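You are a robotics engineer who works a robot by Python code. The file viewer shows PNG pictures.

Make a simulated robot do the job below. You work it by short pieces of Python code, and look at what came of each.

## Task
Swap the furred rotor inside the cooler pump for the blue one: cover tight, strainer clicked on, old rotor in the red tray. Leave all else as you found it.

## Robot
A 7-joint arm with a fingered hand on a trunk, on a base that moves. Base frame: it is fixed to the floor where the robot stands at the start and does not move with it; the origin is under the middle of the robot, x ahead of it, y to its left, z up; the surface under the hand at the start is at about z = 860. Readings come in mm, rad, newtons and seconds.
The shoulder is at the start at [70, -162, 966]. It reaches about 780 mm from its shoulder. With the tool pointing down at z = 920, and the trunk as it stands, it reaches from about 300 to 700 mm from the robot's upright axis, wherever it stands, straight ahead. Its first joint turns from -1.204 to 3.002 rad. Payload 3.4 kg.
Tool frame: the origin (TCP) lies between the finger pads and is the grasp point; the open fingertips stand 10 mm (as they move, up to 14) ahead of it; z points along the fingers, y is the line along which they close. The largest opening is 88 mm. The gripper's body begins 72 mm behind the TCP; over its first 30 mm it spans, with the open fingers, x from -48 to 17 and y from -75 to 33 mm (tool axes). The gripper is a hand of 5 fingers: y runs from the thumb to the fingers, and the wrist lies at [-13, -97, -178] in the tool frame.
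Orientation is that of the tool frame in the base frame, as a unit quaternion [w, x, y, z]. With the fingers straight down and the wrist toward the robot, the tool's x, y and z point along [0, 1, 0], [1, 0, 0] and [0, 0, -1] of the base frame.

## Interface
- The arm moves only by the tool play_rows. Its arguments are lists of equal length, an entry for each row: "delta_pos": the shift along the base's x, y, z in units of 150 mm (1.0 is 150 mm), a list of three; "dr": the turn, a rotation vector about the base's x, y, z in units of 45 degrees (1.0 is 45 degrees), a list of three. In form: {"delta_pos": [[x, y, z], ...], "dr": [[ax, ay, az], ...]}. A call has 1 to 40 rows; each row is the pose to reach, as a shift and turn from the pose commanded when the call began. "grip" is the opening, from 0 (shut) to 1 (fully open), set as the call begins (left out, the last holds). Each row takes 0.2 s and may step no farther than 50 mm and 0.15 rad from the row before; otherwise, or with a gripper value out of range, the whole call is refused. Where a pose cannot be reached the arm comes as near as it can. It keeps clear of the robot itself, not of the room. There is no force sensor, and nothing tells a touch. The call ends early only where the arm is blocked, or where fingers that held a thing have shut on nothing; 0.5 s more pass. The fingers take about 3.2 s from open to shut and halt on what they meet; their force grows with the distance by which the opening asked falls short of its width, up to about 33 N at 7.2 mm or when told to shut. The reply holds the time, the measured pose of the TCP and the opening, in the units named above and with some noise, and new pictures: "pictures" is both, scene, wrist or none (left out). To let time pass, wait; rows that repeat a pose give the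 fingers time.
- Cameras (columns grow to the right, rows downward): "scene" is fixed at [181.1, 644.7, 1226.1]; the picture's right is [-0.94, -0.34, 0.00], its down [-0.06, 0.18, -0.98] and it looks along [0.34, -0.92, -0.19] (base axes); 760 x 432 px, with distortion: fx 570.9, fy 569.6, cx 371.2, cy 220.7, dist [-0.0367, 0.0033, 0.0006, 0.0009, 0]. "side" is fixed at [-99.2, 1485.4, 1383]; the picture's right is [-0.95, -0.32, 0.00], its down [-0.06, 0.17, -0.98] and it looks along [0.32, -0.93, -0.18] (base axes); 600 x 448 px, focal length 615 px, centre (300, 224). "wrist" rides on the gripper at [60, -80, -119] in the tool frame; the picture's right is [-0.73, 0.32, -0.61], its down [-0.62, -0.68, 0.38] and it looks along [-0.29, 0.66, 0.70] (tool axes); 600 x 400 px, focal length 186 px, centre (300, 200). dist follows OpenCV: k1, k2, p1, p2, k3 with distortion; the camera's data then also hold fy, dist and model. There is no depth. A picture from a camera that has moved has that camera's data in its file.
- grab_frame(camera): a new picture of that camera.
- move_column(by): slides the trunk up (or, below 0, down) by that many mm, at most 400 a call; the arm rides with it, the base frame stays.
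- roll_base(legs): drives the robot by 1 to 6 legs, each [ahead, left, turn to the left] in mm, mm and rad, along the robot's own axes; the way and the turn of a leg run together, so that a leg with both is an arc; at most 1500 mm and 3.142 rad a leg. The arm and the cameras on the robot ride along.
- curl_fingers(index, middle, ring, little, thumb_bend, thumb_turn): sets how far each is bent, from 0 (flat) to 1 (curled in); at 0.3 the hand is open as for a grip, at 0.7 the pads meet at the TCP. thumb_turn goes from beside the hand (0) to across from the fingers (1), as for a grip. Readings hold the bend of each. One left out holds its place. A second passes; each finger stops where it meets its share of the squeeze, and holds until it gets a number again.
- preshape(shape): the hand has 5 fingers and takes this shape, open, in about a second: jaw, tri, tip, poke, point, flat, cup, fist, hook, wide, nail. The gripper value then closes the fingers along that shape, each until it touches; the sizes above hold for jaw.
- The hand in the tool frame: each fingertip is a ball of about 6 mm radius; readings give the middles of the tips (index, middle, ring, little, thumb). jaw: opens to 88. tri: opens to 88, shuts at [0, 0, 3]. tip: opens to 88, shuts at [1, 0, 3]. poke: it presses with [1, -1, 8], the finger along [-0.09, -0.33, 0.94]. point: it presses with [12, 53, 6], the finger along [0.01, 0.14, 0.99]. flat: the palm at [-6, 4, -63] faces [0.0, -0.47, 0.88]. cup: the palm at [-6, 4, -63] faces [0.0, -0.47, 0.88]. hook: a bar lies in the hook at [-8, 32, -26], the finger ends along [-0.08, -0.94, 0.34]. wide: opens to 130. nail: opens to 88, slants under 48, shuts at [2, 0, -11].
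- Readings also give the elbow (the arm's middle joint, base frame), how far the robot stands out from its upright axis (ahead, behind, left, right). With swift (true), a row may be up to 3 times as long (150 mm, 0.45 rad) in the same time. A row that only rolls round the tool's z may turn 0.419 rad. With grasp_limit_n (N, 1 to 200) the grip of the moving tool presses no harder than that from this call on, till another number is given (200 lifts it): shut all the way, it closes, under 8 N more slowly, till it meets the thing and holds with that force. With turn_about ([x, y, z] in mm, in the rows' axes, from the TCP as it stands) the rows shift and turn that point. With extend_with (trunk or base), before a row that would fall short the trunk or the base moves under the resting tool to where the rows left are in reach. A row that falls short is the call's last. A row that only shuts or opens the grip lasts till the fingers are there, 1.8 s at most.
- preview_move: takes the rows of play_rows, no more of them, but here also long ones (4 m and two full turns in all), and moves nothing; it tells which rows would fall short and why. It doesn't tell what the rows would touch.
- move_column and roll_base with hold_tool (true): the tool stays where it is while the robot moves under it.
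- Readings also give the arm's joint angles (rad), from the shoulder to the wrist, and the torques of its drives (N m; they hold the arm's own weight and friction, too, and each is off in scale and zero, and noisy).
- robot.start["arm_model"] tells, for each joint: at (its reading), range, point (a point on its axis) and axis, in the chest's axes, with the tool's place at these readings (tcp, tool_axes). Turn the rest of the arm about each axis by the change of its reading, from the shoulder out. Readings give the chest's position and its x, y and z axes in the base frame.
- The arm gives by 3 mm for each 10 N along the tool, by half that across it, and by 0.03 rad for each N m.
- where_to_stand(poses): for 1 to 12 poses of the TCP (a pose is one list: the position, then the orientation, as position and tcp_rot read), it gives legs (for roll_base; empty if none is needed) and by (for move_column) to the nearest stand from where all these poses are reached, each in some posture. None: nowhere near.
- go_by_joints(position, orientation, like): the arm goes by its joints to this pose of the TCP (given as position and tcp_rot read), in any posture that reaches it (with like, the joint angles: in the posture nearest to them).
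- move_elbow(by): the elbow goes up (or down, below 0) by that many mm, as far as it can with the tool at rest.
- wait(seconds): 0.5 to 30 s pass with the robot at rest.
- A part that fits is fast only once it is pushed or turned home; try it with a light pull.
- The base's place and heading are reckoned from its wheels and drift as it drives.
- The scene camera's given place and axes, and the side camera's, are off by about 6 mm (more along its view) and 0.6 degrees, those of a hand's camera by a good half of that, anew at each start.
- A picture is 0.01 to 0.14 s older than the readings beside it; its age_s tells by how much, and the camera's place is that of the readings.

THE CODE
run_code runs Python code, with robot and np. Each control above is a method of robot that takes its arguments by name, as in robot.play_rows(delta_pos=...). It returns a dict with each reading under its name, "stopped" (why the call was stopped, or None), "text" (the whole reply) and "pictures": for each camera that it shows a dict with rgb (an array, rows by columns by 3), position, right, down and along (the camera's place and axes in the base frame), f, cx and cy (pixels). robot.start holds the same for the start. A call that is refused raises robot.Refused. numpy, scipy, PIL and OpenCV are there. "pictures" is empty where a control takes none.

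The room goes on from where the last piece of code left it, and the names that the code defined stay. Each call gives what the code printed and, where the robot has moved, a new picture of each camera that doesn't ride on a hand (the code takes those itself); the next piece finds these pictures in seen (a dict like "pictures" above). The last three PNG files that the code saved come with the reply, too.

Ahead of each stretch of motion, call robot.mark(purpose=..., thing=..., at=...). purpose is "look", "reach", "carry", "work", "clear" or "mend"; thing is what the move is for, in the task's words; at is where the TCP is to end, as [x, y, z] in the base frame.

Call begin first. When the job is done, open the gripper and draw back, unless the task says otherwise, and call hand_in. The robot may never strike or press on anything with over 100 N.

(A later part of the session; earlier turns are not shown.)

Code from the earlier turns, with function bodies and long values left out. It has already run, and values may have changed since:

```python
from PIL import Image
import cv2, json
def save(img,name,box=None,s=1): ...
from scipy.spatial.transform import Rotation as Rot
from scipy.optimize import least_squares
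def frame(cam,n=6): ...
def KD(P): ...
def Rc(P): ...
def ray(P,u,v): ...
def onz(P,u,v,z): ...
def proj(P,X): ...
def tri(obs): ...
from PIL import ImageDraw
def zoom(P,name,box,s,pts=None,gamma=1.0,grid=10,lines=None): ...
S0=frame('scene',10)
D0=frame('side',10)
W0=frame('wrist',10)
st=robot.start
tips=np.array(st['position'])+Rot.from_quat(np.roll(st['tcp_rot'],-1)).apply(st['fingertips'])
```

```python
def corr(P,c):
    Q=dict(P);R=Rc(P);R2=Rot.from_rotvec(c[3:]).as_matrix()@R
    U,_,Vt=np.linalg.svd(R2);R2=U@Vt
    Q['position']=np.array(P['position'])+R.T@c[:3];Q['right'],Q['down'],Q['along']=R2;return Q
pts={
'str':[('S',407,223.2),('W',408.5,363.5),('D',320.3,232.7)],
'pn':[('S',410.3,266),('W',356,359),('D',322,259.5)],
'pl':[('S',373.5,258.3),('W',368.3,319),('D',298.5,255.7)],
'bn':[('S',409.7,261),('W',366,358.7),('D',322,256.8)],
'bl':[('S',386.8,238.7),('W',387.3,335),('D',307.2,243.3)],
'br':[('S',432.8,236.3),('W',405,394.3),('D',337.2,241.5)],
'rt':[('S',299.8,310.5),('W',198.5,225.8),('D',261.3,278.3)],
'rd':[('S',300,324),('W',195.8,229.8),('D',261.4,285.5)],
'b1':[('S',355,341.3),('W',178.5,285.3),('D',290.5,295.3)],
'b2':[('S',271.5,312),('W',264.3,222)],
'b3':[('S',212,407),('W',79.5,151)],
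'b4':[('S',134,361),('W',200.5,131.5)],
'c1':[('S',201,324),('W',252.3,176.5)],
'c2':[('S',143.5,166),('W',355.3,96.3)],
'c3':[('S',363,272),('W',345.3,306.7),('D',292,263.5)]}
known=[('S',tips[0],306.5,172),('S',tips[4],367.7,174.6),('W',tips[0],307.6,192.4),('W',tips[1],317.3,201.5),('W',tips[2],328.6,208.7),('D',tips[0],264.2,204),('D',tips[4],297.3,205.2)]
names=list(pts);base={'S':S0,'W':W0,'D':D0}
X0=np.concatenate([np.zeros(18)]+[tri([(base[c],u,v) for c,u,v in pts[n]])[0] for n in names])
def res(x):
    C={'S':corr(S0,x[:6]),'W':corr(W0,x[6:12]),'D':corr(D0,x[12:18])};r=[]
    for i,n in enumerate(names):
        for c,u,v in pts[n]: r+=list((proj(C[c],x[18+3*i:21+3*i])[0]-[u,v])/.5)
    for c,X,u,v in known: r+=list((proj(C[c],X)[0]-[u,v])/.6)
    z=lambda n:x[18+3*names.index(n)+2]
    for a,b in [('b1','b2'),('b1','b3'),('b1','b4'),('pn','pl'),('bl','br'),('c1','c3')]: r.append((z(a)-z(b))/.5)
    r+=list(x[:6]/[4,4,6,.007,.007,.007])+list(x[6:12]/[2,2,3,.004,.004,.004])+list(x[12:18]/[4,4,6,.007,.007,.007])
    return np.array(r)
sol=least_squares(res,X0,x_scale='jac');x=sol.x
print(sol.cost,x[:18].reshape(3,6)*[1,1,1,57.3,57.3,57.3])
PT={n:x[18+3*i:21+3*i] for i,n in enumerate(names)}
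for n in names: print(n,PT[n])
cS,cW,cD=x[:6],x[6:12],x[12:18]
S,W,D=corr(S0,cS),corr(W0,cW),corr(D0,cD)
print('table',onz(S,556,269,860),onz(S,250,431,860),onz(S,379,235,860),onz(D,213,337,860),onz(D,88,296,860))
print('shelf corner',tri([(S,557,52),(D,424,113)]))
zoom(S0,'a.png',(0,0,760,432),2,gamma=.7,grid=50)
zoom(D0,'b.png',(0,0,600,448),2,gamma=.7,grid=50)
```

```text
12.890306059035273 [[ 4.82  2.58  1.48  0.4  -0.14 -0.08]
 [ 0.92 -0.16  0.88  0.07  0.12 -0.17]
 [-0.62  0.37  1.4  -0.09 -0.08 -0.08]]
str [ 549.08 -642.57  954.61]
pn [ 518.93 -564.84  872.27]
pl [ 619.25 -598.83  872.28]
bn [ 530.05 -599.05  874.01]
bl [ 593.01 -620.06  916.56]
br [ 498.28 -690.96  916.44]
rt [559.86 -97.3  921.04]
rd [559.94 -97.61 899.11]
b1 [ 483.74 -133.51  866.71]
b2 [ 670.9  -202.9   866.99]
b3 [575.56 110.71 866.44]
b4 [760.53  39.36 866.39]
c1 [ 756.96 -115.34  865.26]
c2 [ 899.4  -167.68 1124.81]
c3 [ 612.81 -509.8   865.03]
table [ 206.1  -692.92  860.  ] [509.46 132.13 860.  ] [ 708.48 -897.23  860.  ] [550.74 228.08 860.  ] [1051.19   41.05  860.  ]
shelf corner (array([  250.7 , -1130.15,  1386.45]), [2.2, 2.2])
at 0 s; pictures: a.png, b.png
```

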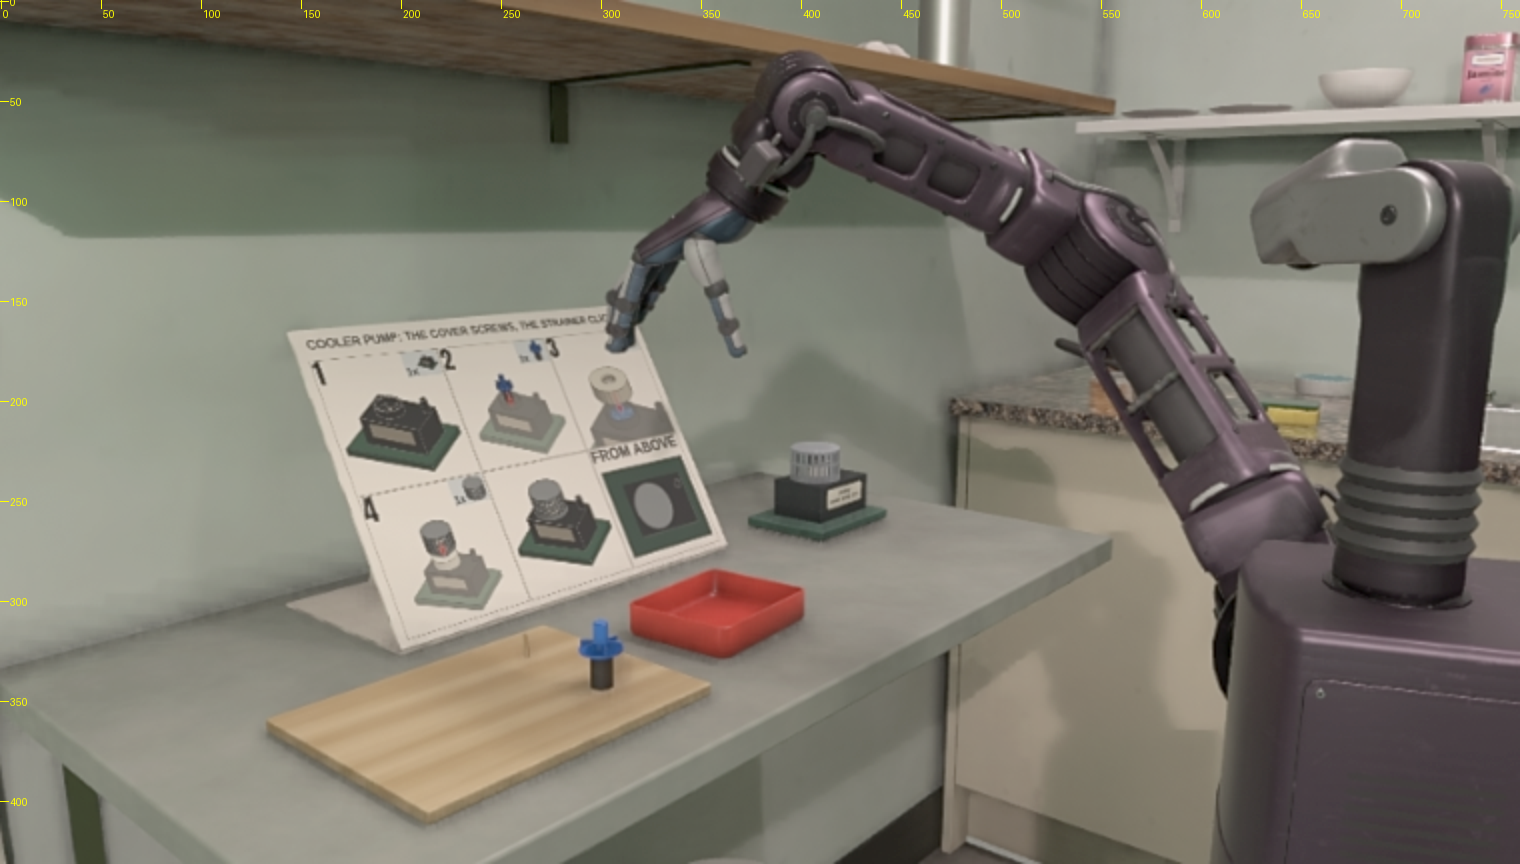

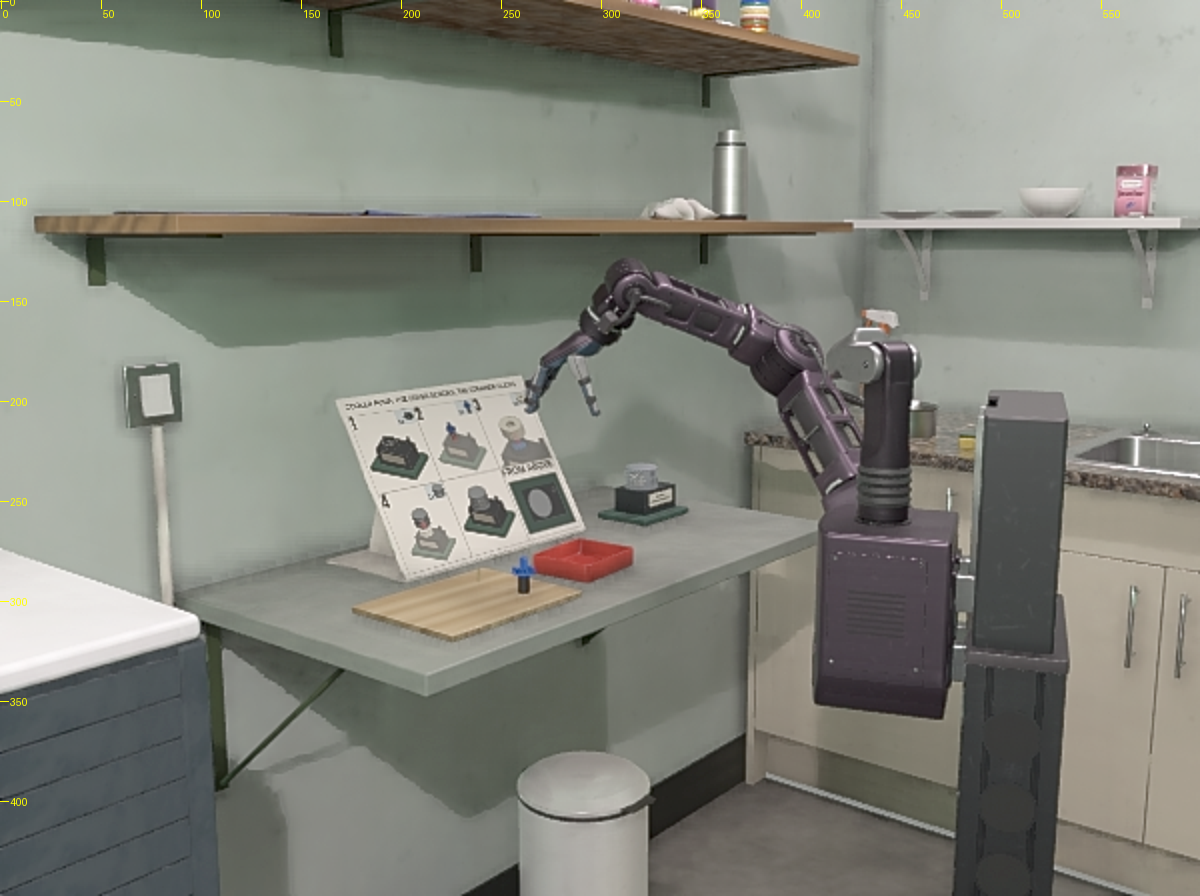

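```python
AM=robot.start['arm_model'];q0=np.array(AM['at']);RNG=np.array(AM['range']);PTS=np.array(AM['point']);AX=np.array(AM['axis']);AX/=np.linalg.norm(AX,axis=1)[:,None]
TA=np.array(AM['tool_axes']).T
def rod(a,t):
    K=np.array([[0,-a[2],a[1]],[a[2],0,-a[0]],[-a[1],a[0],0]]);return np.eye(3)+np.sin(t)*K+(1-np.cos(t))*K@K
def fk(q):
    R=np.eye(3);t=np.zeros(3);ps=[];ax=[]
    for i in range(7):
        ps.append(R@PTS[i]+t);ax.append(R@AX[i])
        Ri=rod(AX[i],q[i]-q0[i]);t=t+R@(PTS[i]-Ri@PTS[i]);R=R@Ri
    return R@np.array(AM['tcp'])+t,R@TA,np.array(ps),np.array(ax)
RD=np.array([[0,1,0],[1,0,0],[0,0,-1.]])
def Rz(d): return rod([0,0,1],np.radians(d))
def Ryaw(d): return Rz(d)@RD
def ik(p,R,q,m=0.04,it=60):
    q=q.copy();lo=RNG[:,0]+m;hi=RNG[:,1]-m;mid=RNG.mean(1);half=(hi-lo)/2
    for k in range(it):
        pp,RR,ps,ax=fk(q);e=np.r_[(p-pp)/300,Rot.from_matrix(R@RR.T).as_rotvec()]
        if np.linalg.norm(e)<1e-3 and k>8: return q,True
        J=np.vstack([np.cross(ax,pp-ps).T/300,ax.T])
        w=np.ones(7)
        for _ in range(3):
            Jw=J*w;Jp=Jw.T@np.linalg.inv(Jw@Jw.T+1e-4*np.eye(6))
            g=-((q-mid)/half)**5*(0.1 if k<8 else 0)*w
            dq=Jp@e+(g-Jp@(Jw@g))
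            bad=((q+dq>hi)&(q>=hi-1e-6))|((q+dq<lo)&(q<=lo+1e-6))
            if not bad.any():break
            w[bad]=0
        dq*=min(1,.3/np.abs(dq).max());q=np.clip(q+dq,lo,hi)
    return q,np.linalg.norm(e)<3e-3
def yawrange(P,stand,verbose=False):
    bx,by,h,cz=stand;p=Rz(-h)@(np.array(P)-[bx,by,cz])
    y0=np.degrees(np.arctan2(p[1]+160,p[0]-70));y0=round((y0+h)/10)*10+20
    q,ok=ik(p,Ryaw(y0-h),q0,it=200)
    if not ok:return None
    out=[]
    for s in(-10,10):
        qq=q;y=y0
        while abs(y-y0)<270:
            q2,ok=ik(p,Ryaw(y+s-h),qq)
            if not ok or np.abs(q2-qq).max()>.8:break
            qq=q2;y+=s
            if verbose: print(y,qq,Rz(h)@fk(qq)[2][3]+[bx,by,cz])
        out.append(y)
    return out
import time;t=time.time()
for stand in [(0,0,0),(0,-200,0),(-40,-250,-20),(0,-250,-20),(20,-300,-20),(0,-350,-20),(0,-350,0)]:
  for cz in (966,1066,1166,1266):
    s=(*stand,cz);print(s,yawrange([549,-642,935],s),yawrange([560,-97,915],s))
print(time.time()-t)
```

```text
(0, 0, 0, 966) None [-60, 40]
(0, 0, 0, 1066) None [-70, 40]
(0, 0, 0, 1166) None [-80, 40]
(0, 0, 0, 1266) None [-90, 40]
(0, -200, 0, 966) [-60, -10] [-40, 50]
(0, -200, 0, 1066) [-80, -10] [-40, 50]
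(0, -200, 0, 1166) [-100, -10] [-40, 50]
(0, -200, 0, 1266) [-110, -10] [-40, 50]
(-40, -250, -20, 966) None None
(-40, -250, -20, 1066) None None
(-40, -250, -20, 1166) None None
(-40, -250, -20, 1266) None None
(0, -250, -20, 966) None None
(0, -250, -20, 1066) [-90, 0] None
(0, -250, -20, 1166) [-100, 0] None
(0, -250, -20, 1266) [-90, 0] None
(20, -300, -20, 966) [-80, 0] None
(20, -300, -20, 1066) [-90, 10] None
(20, -300, -20, 1166) [-100, 10] None
(20, -300, -20, 1266) [-100, 10] None
(0, -350, -20, 966) [-70, 10] None
(0, -350, -20, 1066) [-80, 10] None
(0, -350, -20, 1166) [-90, 10] None
(0, -350, -20, 1266) [-100, 10] None
(0, -350, 0, 966) [-60, 10] None
(0, -350, 0, 1066) [-70, 10] None
(0, -350, 0, 1166) [-90, 20] None
(0, -350, 0, 1266) [-110, 20] None
2.9324886798858643
at 0 s; pictures: none, as the robot has not moved
```

```python
print(yawrange([549,-642,935],(0,-300,0,1266),True))
rng=np.random.default_rng(0)
def feas(P,stand,yaw,n=12):
    bx,by,h,cz=stand;p=Rz(-h)@(np.array(P)-[bx,by,cz]);out=[]
    for i in range(n):
        q,ok=ik(p,Ryaw(yaw-h),rng.uniform(RNG[:,0],RNG[:,1]) if i else q0,it=80)
        if ok: out.append(q)
    return out
for y in range(-180,180,30):
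    o=feas([549,-642,935],(0,-300,0,1266),y);print(y,len(o))
    for q in o[:4]:print('    ',q,fk(q)[2][3])
```

```text
-10 [ 1.52  1.07 -2.05  1.55 -2.27  0.63 -1.99] [ 239.11 -718.94 1244.41]
-20 [ 1.42  1.06 -1.91  1.58 -2.36  0.8  -1.82] [ 240.28 -716.83 1232.1 ]
-30 [ 1.38  1.03 -1.84  1.58 -2.4   0.96 -1.66] [ 246.56 -711.42 1224.67]
-40 [ 1.37  0.99 -1.82  1.57 -2.4   1.09 -1.51] [ 256.46 -703.53 1221.28]
-50 [ 1.39  0.94 -1.84  1.54 -2.37  1.2  -1.36] [ 269.12 -693.4  1222.05]
-60 [ 1.43  0.88 -1.9   1.49 -2.3   1.28 -1.21] [ 283.71 -680.97 1226.77]
-70 [ 1.48  0.81 -1.98  1.42 -2.2   1.34 -1.07] [ 299.18 -666.13 1234.18]
-80 [ 1.55  0.73 -2.12  1.33 -2.04  1.35 -0.93] [ 316.38 -646.92 1246.9 ]
-90 [ 1.59  0.64 -2.22  1.23 -1.88  1.36 -0.83] [ 330.31 -627.53 1253.22]
-100 [ 1.6   0.56 -2.31  1.11 -1.71  1.37 -0.76] [ 342.35 -607.3  1255.89]
-110 [ 1.61  0.47 -2.44  0.97 -1.49  1.37 -0.72] [ 353.62 -584.18 1256.42]
10 [ 1.64  1.05 -2.26  1.45 -1.75  0.33 -2.71] [ 243.6  -716.82 1260.82]
[-110, 10]
-180 0
-150 0
-120 3
     [ 1.23 -0.2   1.44  0.81  1.2   1.37 -1.53] [ 361.75 -127.44  -98.42]
     [ 1.58 -0.04  2.53  0.81  0.05  1.11 -1.15] [ 379.1  -163.01  -18.55]
     [ 1.23 -0.2   1.44  0.81 -1.94 -1.37  1.61] [ 361.78 -127.4   -98.31]
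-90 6
     [ 1.67  0.58 -2.43  1.23 -1.74  1.25 -0.81] [ 339.47 -312.72    6.92]
     [ 1.58  0.65 -2.21  1.23  1.25 -1.37  2.31] [ 329.74 -328.31  -14.02]
     [ 0.87 -0.24  0.8   1.23 -1.25 -1.37  0.94] [ 314.76 -106.84 -182.01]
     [ 0.88 -0.26  0.84  1.23  1.86  1.35 -2.21] [ 316.87 -103.02 -177.97]
-60 8
     [ 1.71  0.75 -2.39  1.49 -2.12  1.07 -1.04] [ 308.48 -357.5    12.63]
     [ 1.75  0.72 -2.48  1.49  1.06 -1.02  2.14] [ 313.58 -350.33   21.83]
     [ 0.71 -0.22  0.7   1.49 -0.83 -1.3   0.34] [ 285.38 -112.09 -217.24]
     [ 1.52  0.85 -2.05  1.49  0.89 -1.23  1.98] [ 290.6  -376.4   -23.42]
-30 5
     [ 1.7   0.93 -2.34  1.58 -2.34  0.79 -1.43] [ 271.47 -395.47    6.89]
     [ 0.87 -0.31  1.09  1.58  2.57  1.2   2.59] [ 308.36  -91.55 -185.38]
     [ 0.63 -0.11  0.68  1.58 -0.36 -1.36 -0.22] [ 268.87 -143.35 -236.78]
     [ 0.92 -0.33  1.17  1.58  2.54  1.16  2.53] [ 315.83  -84.81 -172.56]
0 6
     [ 1.68  1.03 -2.31  1.51 -2.12  0.4  -2.17] [ 247.77 -413.99    0.83]
     [ 1.78  0.97 -2.5   1.51  0.98 -0.32  1.11] [ 259.04 -405.07   17.66]
     [ 0.43  0.44  0.17  1.51 -2.67  1.37  2.96] [ 210.78 -296.81 -239.69]
     [ 0.48  0.83 -0.35  1.51  0.78 -1.1   0.21] [ 192.07 -381.97 -178.6 ]
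30 5
     [ 0.86  1.04 -1.01  1.27 -1.57  0.82  2.64] [ 213.77 -414.65 -102.83]
     [1.5  0.01 2.06 1.27 2.14 1.32 1.1 ] [ 376.63 -187.45  -33.44]
     [ 0.99  1.07 -1.23  1.27  1.67 -0.74 -0.51] [ 218.31 -418.67  -84.81]
     [ 1.74  0.21  2.52  1.27 -1.39 -0.98 -2.19] [ 367.48 -241.76   27.86]
60 5
     [ 1.34  0.92 -1.8   0.87 -0.7   0.98  1.68] [ 272.13 -388.6   -54.14]
     [ 0.83  0.76 -0.51  0.87 -1.65  1.37  1.86] [ 258.12 -364.33 -137.38]
     [1.61 0.32 2.53 0.87 1.42 1.26 0.89] [ 358.27 -272.78  -11.39]
     [ 1.13  0.92 -1.33  0.87  2.09 -1.09 -1.35] [ 262.08 -388.54  -83.18]
90 0
120 0
150 0
at 0 s; pictures: none, as the robot has not moved
```

```python
def yr(P,stand,y0,m=0.04):
    bx,by,h,cz=stand;p=Rz(-h)@(np.array(P)-[bx,by,cz])
    q,ok=ik(p,Ryaw(y0-h),np.array([1.5,.7,-2.1,1.5,-2.2,1,-1.5]),it=200)
    if not ok:return None
    out=[]
    for s in(-5,5):
        qq=q;y=y0
        while abs(y-y0)<270:
            q2,ok=ik(p,Ryaw(y+s-h),qq,m)
            if not ok or np.abs(q2-qq).max()>.6:break
            qq=q2;y+=s
        out.append(y)
    return out,out[1]-out[0]
for stand in [(0,-200,0),(0,-250,0),(0,-300,0),(40,-250,0),(0,-250,-20),(0,-250,15),(0,-350,0)]:
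  for cz in (1116,1166,1216,1266,1316,1366):
    s=(*stand,cz);print(s,yr([549,-642,935],s,-40),yr([560,-97,915],s,10),yr([533,-267,900],s,0))
```

```text
(0, -200, 0, 1116) ([-90, -5], 85) ([-45, 55], 100) ([-80, 50], 130)
(0, -200, 0, 1166) ([-105, -5], 100) ([-45, 55], 100) ([-85, 50], 135)
(0, -200, 0, 1216) ([-110, -5], 105) ([-45, 55], 100) ([-90, 50], 140)
(0, -200, 0, 1266) ([-115, -5], 110) ([-45, 55], 100) ([-90, 50], 140)
(0, -200, 0, 1316) ([-110, -5], 105) ([-40, 50], 90) ([-95, 50], 145)
(0, -200, 0, 1366) ([-95, -10], 85) ([-25, 45], 70) ([-90, 65], 155)
(0, -250, 0, 1116) ([-85, 5], 90) ([-30, 55], 85) ([-80, 50], 130)
(0, -250, 0, 1166) ([-100, 5], 105) ([-30, 55], 85) ([-80, 55], 135)
(0, -250, 0, 1216) ([-110, 5], 115) ([-30, 55], 85) ([-80, 55], 135)
(0, -250, 0, 1266) ([-115, 5], 120) ([-25, 50], 75) ([-85, 55], 140)
(0, -250, 0, 1316) ([-120, 0], 120) ([-15, 50], 65) ([-85, 55], 140)
(0, -250, 0, 1366) ([-105, 0], 105) ([0, 45], 45) ([-80, 65], 145)
(0, -300, 0, 1116) ([-85, 10], 95) ([-10, 55], 65) ([-70, 55], 125)
(0, -300, 0, 1166) ([-95, 10], 105) ([-10, 55], 65) ([-75, 55], 130)
(0, -300, 0, 1216) ([-105, 10], 115) ([-5, 50], 55) ([-75, 55], 130)
(0, -300, 0, 1266) ([-115, 10], 125) ([0, 50], 50) ([-75, 55], 130)
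(0, -300, 0, 1316) ([-120, 10], 130) None ([-70, 55], 125)
(0, -300, 0, 1366) ([-110, 10], 120) None ([-65, 60], 125)
(40, -250, 0, 1116) ([-75, 5], 80) ([-30, 60], 90) ([-85, 60], 145)
(40, -250, 0, 1166) ([-90, 5], 95) ([-30, 60], 90) ([-90, 60], 150)
(40, -250, 0, 1216) ([-105, 5], 110) ([-30, 60], 90) ([-90, 60], 150)
(40, -250, 0, 1266) ([-120, 5], 125) ([-30, 60], 90) ([-90, 60], 150)
(40, -250, 0, 1316) ([-130, 5], 135) ([-30, 60], 90) ([-90, 65], 155)
(40, -250, 0, 1366) ([-130, 5], 135) ([-20, 55], 75) ([-90, 75], 165)
(0, -250, -20, 1116) ([-95, 0], 95) None ([-45, 45], 90)
(0, -250, -20, 1166) ([-100, 0], 100) None ([-45, 45], 90)
(0, -250, -20, 1216) ([-100, 0], 100) None ([-45, 45], 90)
(0, -250, -20, 1266) ([-95, 0], 95) None ([-45, 45], 90)
(0, -250, -20, 1316) ([-85, -5], 80) None ([-45, 40], 85)
(0, -250, -20, 1366) ([-70, -10], 60) None ([-35, 35], 70)
(0, -250, 15, 1116) ([-50, 0], 50) ([-50, 60], 110) ([-75, 55], 130)
(0, -250, 15, 1166) ([-70, 0], 70) ([-55, 60], 115) ([-80, 55], 135)
(0, -250, 15, 1216) ([-95, 5], 100) ([-55, 60], 115) ([-90, 60], 150)
(0, -250, 15, 1266) ([-120, 5], 125) ([-55, 60], 115) ([-95, 60], 155)
(0, -250, 15, 1316) ([-130, 0], 130) ([-50, 60], 110) ([-100, 70], 170)
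(0, -250, 15, 1366) ([-125, 0], 125) ([-40, 55], 95) ([-100, 10], 110)
(0, -350, 0, 1116) ([-80, 20], 100) None ([-55, 60], 115)
(0, -350, 0, 1166) ([-90, 20], 110) None ([-55, 60], 115)
(0, -350, 0, 1216) ([-100, 20], 120) None ([-55, 60], 115)
(0, -350, 0, 1266) ([-110, 20], 130) None ([-55, 60], 115)
(0, -350, 0, 1316) ([-115, 20], 135) None ([-50, 55], 105)
(0, -350, 0, 1366) ([-115, 15], 130) None ([-45, 50], 95)
at 0 s; pictures: none, as the robot has not moved
```

```python
print('bin',tri([(S,365,429),(D,292,375)]))
LOG=[]
def show(r):
    global cur
    cur=r;LOG.append({k:v for k,v in r.items() if k!='pictures'})
    R=Rq(r['tcp_rot']);e=Rot.from_matrix(R@RD.T).as_euler('ZYX',degrees=True)
    print('t',r['time_s'],'stop',r['stopped'],'p',r['position'],'ypr',e,'w',r['grip_width'],'\n   q',r['joint angles'],'tq',r['joint torques'])
def Rq(q): return Rot.from_quat(np.roll(q,-1)).as_matrix()
robot.mark(purpose='reach',thing='strainer',at=[543,-418,1127])
r=robot.roll_base(legs=[[20,-255,0]]);show(r)
if not r['stopped']:
    r=robot.move_column(by=300,hold_tool=True);show(r)
print(r['text'])
W1=frame('wrist');zoom(W1,'a.png',(0,0,600,400),2,grid=50,gamma=.8)
```

```text
bin (array([ 672.59, -675.31,  367.57]), [1.2, 1.2])
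t 2.3 stop None p [544.0, -424.1, 1129.5] ypr [0.32 0.08 0.08] w 87.7 
   q [2.59, 0.552, -2.053, 1.276, -1.182, 1.41, -2.527] tq [9.16, -3.62, 3.21, -2.36, -0.18, -0.44, 0.07]
t 7.2 stop None p [543.8, -424.0, 1126.6] ypr [0.32 0.08 0.08] w 87.7 
   q [2.26, 0.763, -2.344, 1.998, -1.897, 0.892, -1.803] tq [10.52, -3.39, 4.4, -1.57, -0.22, -0.12, -0.01]
time_s: 7.2
position: [543.8, -424.0, 1126.6]
tcp_rot: [-0.001, 0.705, 0.709, 0.0]
grip_width: 87.7
shape: jaw
bend: [0.3, 0.3, 0.3, 0.3, 0.3, 0.97]
fingertips: [[4.5, 49.1, 1.7], [-8.7, 50.1, 2.6], [-22.8, 49.6, -0.4], [-35.8, 47.9, -15.6], [-0.2, -49.8, 1.2]]
joint angles: [2.26, 0.763, -2.344, 1.998, -1.897, 0.892, -1.803]
joint torques: [10.52, -3.39, 4.4, -1.57, -0.22, -0.12, -0.01]
elbow: [287.4, -620.9, 1397.2]
trunk travel left (down, up): [-752.0, 188.0]
robot x, y, heading: [19.9, -264.6, 0.001]
stands out: [587.0, 261.0, 261.0, 438.0]
chest position: [20.5, -266.2, 1263.4]
chest axes: [[1.0, 0.006, -0.0007], [-0.006, 1.0, 0.0017], [0.0007, -0.0017, 1.0]]
at 7 s; pictures: scene, side, a.png
```

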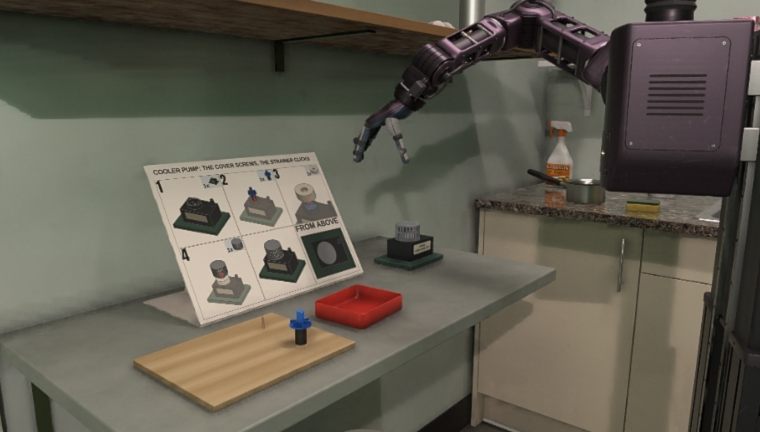

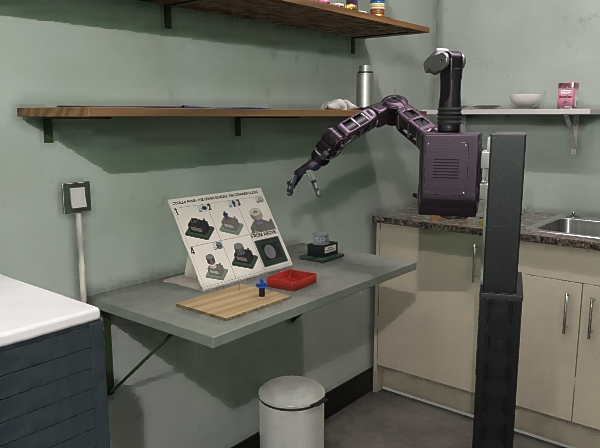

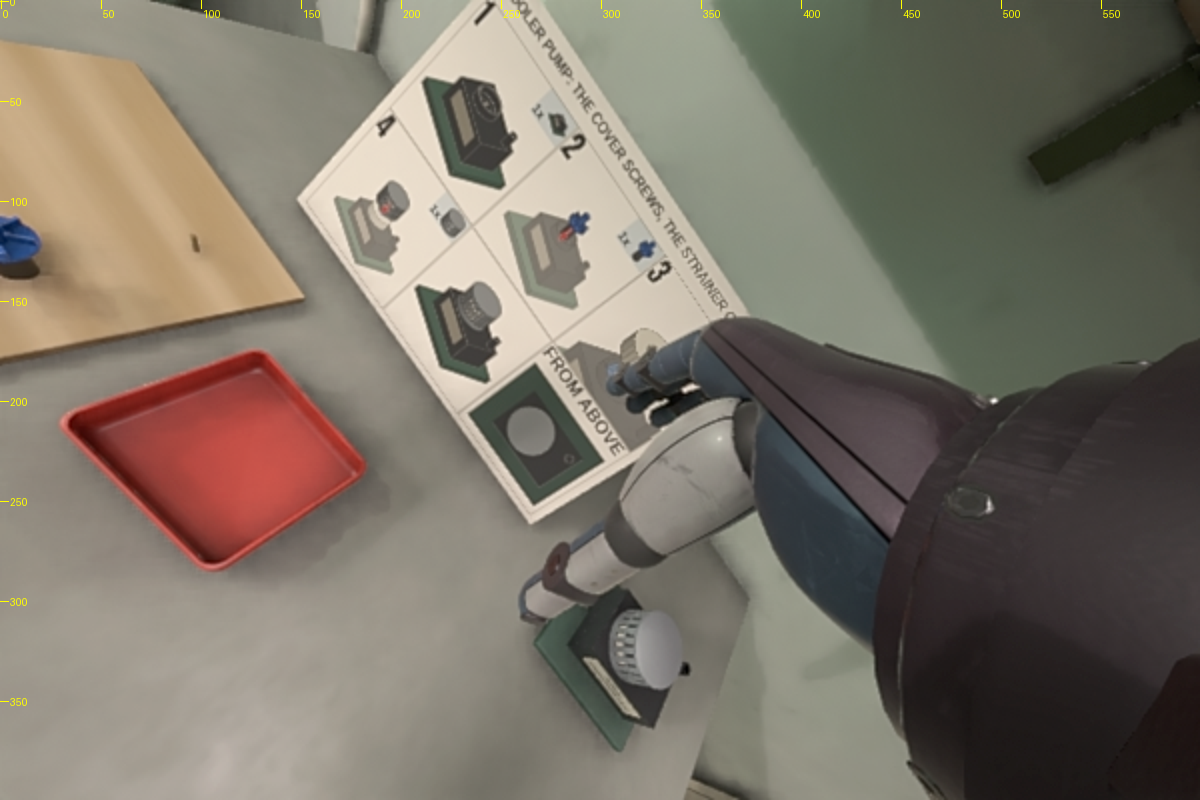

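```python
W1c=corr(W1,cW)
def circ(c,r,z=None,n=48):
    a=np.linspace(0,2*np.pi,n,endpoint=False);return np.c_[c[0]+r*np.cos(a),c[1]+r*np.sin(a),np.full(n,c[2] if z is None else z)]
zoom(W1,'a.png',(255,280,360,385),10,gamma=.6,pts=np.vstack([proj(W1c,list(PT.values())),proj(W1c,circ(PT['str'],29.7)),proj(W1c,circ(PT['str'],29.7,916.5))]))
# rectified card
c1,c2,c3=PT['c1'],PT['c2'],PT['c3']
uu,vv=np.meshgrid(np.linspace(0,1,1260),np.linspace(1,0,900))
G=c1+uu.reshape(-1,1)*(c3-c1)+vv.reshape(-1,1)*(c2-c1)
m=proj(W1c,G).reshape(900,1260,2).astype(np.float32)
Image.fromarray((255*(cv2.remap(W1['rgb'],m[...,0],m[...,1],cv2.INTER_CUBIC)/255)**.7).astype(np.uint8)).save('b.png')
zoom(W1,'c.png',(0,20,280,290),4,gamma=.8,pts=proj(W1c,list(PT.values())),grid=20)
```

```text
at 7 s; pictures: a.png, b.png, c.png
```

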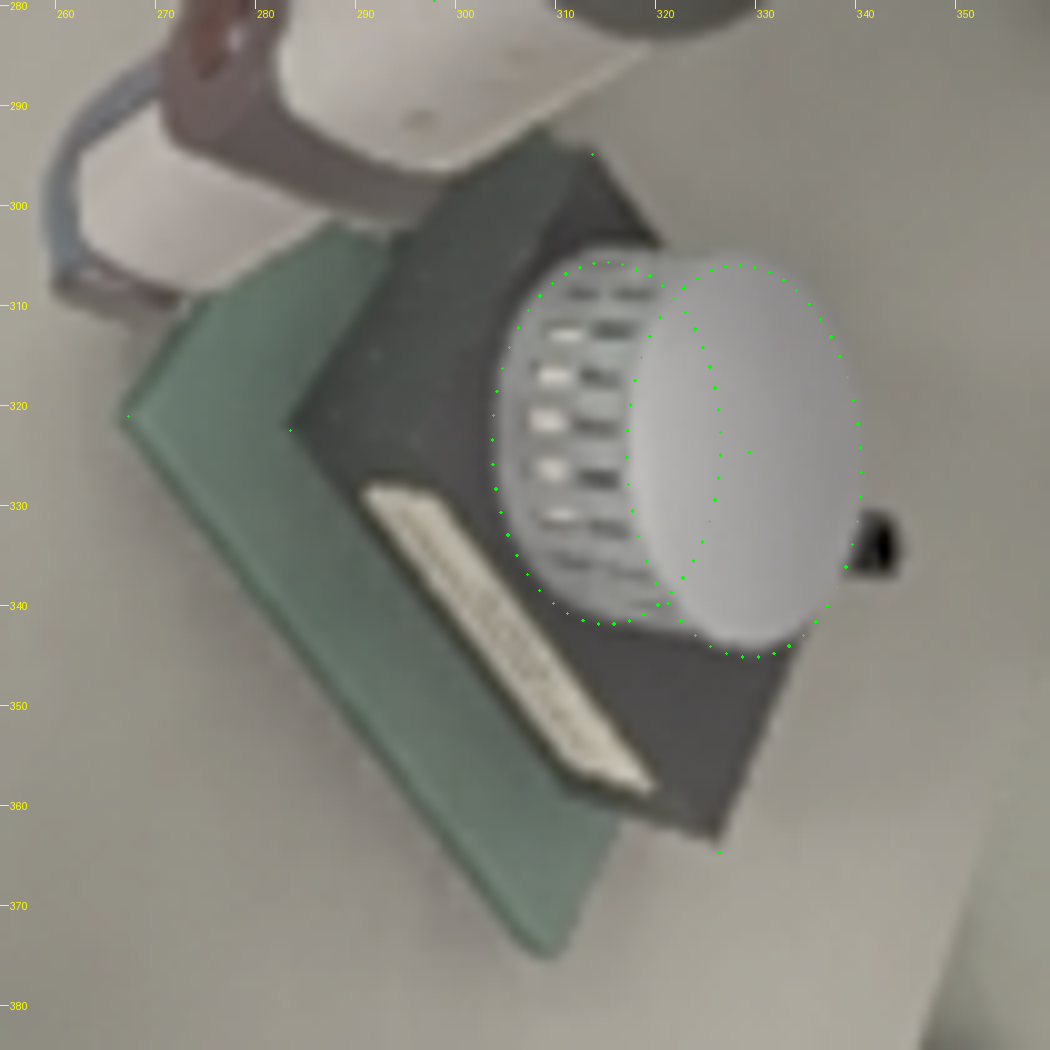

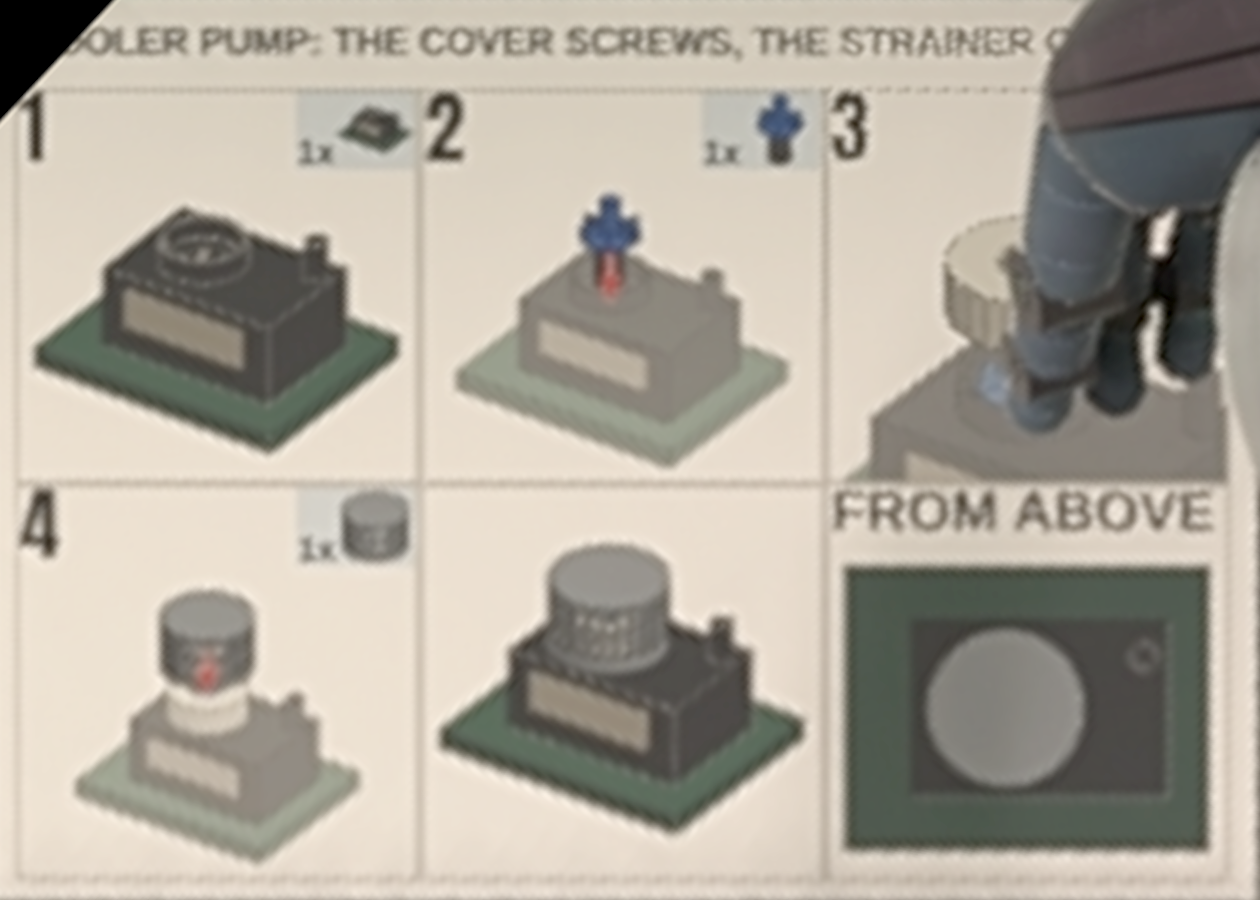

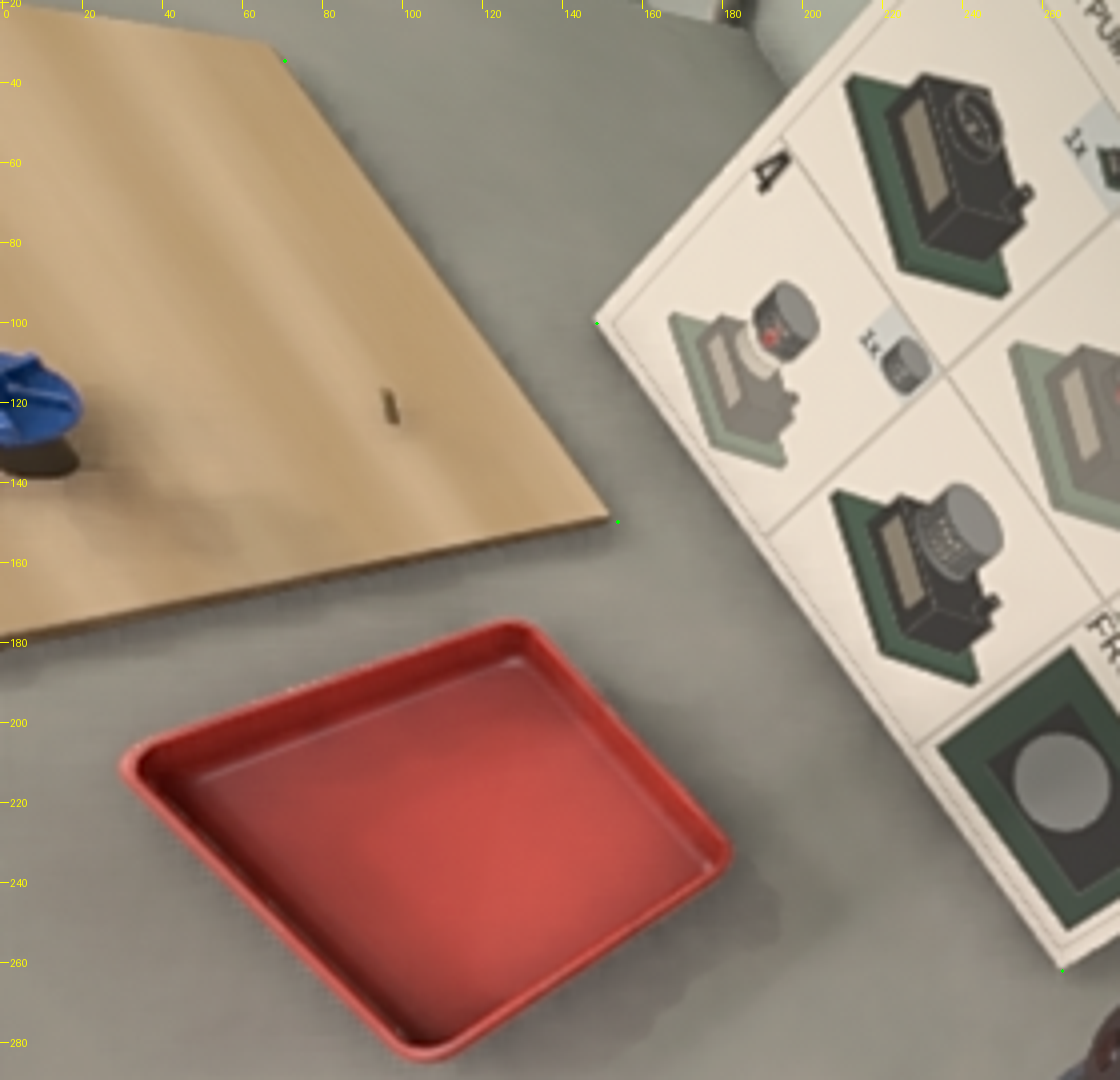

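```python
from scipy.spatial.transform import Slerp
from scipy.ndimage import gaussian_filter1d
def sync():
    global cP,cR
    cP=np.array(cur['position'],float);cR=Rq(cur['tcp_rot'])
def rows_for(wps,v=35,w=0.12,blend=15,minrows=2):
    # wps: list of (pos, yaw or matrix); smooth eased path
    Ps=[cP]+[np.array(p,float) for p,_ in wps];Rs=[cR]+[Ryaw(y) if np.isscalar(y) else y for _,y in wps]
    RV=[Rot.from_matrix(R@cR.T).as_rotvec() for R in Rs];Z=np.c_[Ps,RV]
    L=np.array([max(np.linalg.norm(Z[i+1,:3]-Z[i,:3]),np.linalg.norm(Z[i+1,3:]-Z[i,3:])*v/w,1e-3) for i in range(len(wps))])
    s=np.r_[0,np.cumsum(L)];N=600;ss=np.linspace(0,s[-1],N);Y=np.array([np.interp(ss,s,Z[:,k]) for k in range(6)]).T
    if len(wps)>1 and blend:
        Yp=np.vstack([2*Y[0]-Y[:0:-1],Y,2*Y[-1]-Y[-2::-1]]);Y=gaussian_filter1d(Yp,blend/2/(s[-1]/N),axis=0)[N-1:2*N-1]
    n=int(max(minrows,np.ceil(s[-1]/v+1.5)));a=min(1.5/n,.5);t=np.arange(1,n+1)/n
    f=np.where(t<a,t*t/(2*a),np.where(t>1-a,1-a-(1-t)**2/(2*a),t-a/2))/(1-a)
    O=np.array([np.interp(f*s[-1],ss,Y[:,k]) for k in range(6)]).T
    return ((O[:,:3]-cP)/150).tolist(),(O[:,3:]/(np.pi/4)).tolist(),Ps[-1],Rs[-1]
def go(wps,v=35,w=0.12,blend=15,minrows=2,**kw):
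    global cP,cR
    dp,dr,p,R=rows_for(wps,v,w,blend,minrows)
    r=robot.play_rows(delta_pos=dp,dr=dr,**kw);cP,cR=p,R;show(r)
    print('   err',np.array(r['position'])-cP,np.degrees(Rot.from_matrix(Rq(r['tcp_rot'])@cR.T).as_rotvec()))
    if r['stopped']: print(r['text'][:400])
    return r
def prev(wps,**k):
    dp,dr,_,_=rows_for(wps,**k);print(robot.preview_move(delta_pos=dp,dr=dr)['text'])
def grip(g,n=1,**kw):
    r=robot.play_rows(delta_pos=[[0,0,0]]*n,dr=[[0,0,0]]*n,grip=g,**kw);show(r);print('   tips',r['fingertips'],'bend',r['bend']);return r
def wf(n=6): return corr(frame('wrist',n),cW)
def sf(n=6): return corr(frame('scene',n),cS)
def tipsW(r=None):
    r=r or cur;return np.array(r['position'])+np.array(r['fingertips'])@Rq(r['tcp_rot']).T
sync()
prev([([549,-641,990],-20)])
robot.mark(purpose='reach',thing='strainer',at=[549,-641,940])
r=robot.preshape(shape='tri');show(r);print(r['fingertips'],r['bend'])
go([([549,-641,1010],-20),([549,-641,985],-20)],blend=25)
W2=wf();S2=sf()
C=np.array([549,-641,954.6])
zoom(W2,'a.png',(200,160,380,320),7,gamma=.7,pts=np.vstack([proj(W2,list(PT.values())),proj(W2,circ(C,29.7)),proj(W2,circ(C,29.7,916.5))]))
zoom(S2,'b.png',(350,150,480,280),8,gamma=.7,pts=proj(S2,tipsW()))
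```

```text
every row is in reach
fingertips at the last pose, as now bent (base frame): [[596.0, -652.0, 990.0], [592.0, -665.0, 989.0], [588.0, -678.0, 992.0], [581.0, -690.0, 1008.0], [501.0, -623.0, 991.0]]
t 8.1 stop None p [544.3, -424.0, 1127.1] ypr [0.32 0.08 0.08] w 86.5 
   q [2.262, 0.763, -2.342, 1.998, -1.895, 0.894, -1.803] tq [10.33, -3.42, 4.43, -1.57, -0.28, -0.15, 0.03]
[[7.4, 49.3, 2.3], [-7.7, 49.4, 3.4], [-21.4, -5.2, -44.2], [-30.2, -7.1, -49.7], [-0.2, -49.8, 1.2]] [0.31, 0.3, 0.93, 0.94, 0.33, 0.97]
t 11.2 stop None p [548.0, -640.9, 987.7] ypr [-19.95  -0.07   0.09] w 86.5 
   q [1.738, 1.194, -2.15, 1.695, -2.232, 0.798, -1.913] tq [9.3, -1.33, 4.7, -0.1, -0.19, -0.13, 0.04]
   err [-1.   0.1  2.7] [ 0.07 -0.09  0.05]
at 11 s; pictures: scene, side, a.png, b.png
```

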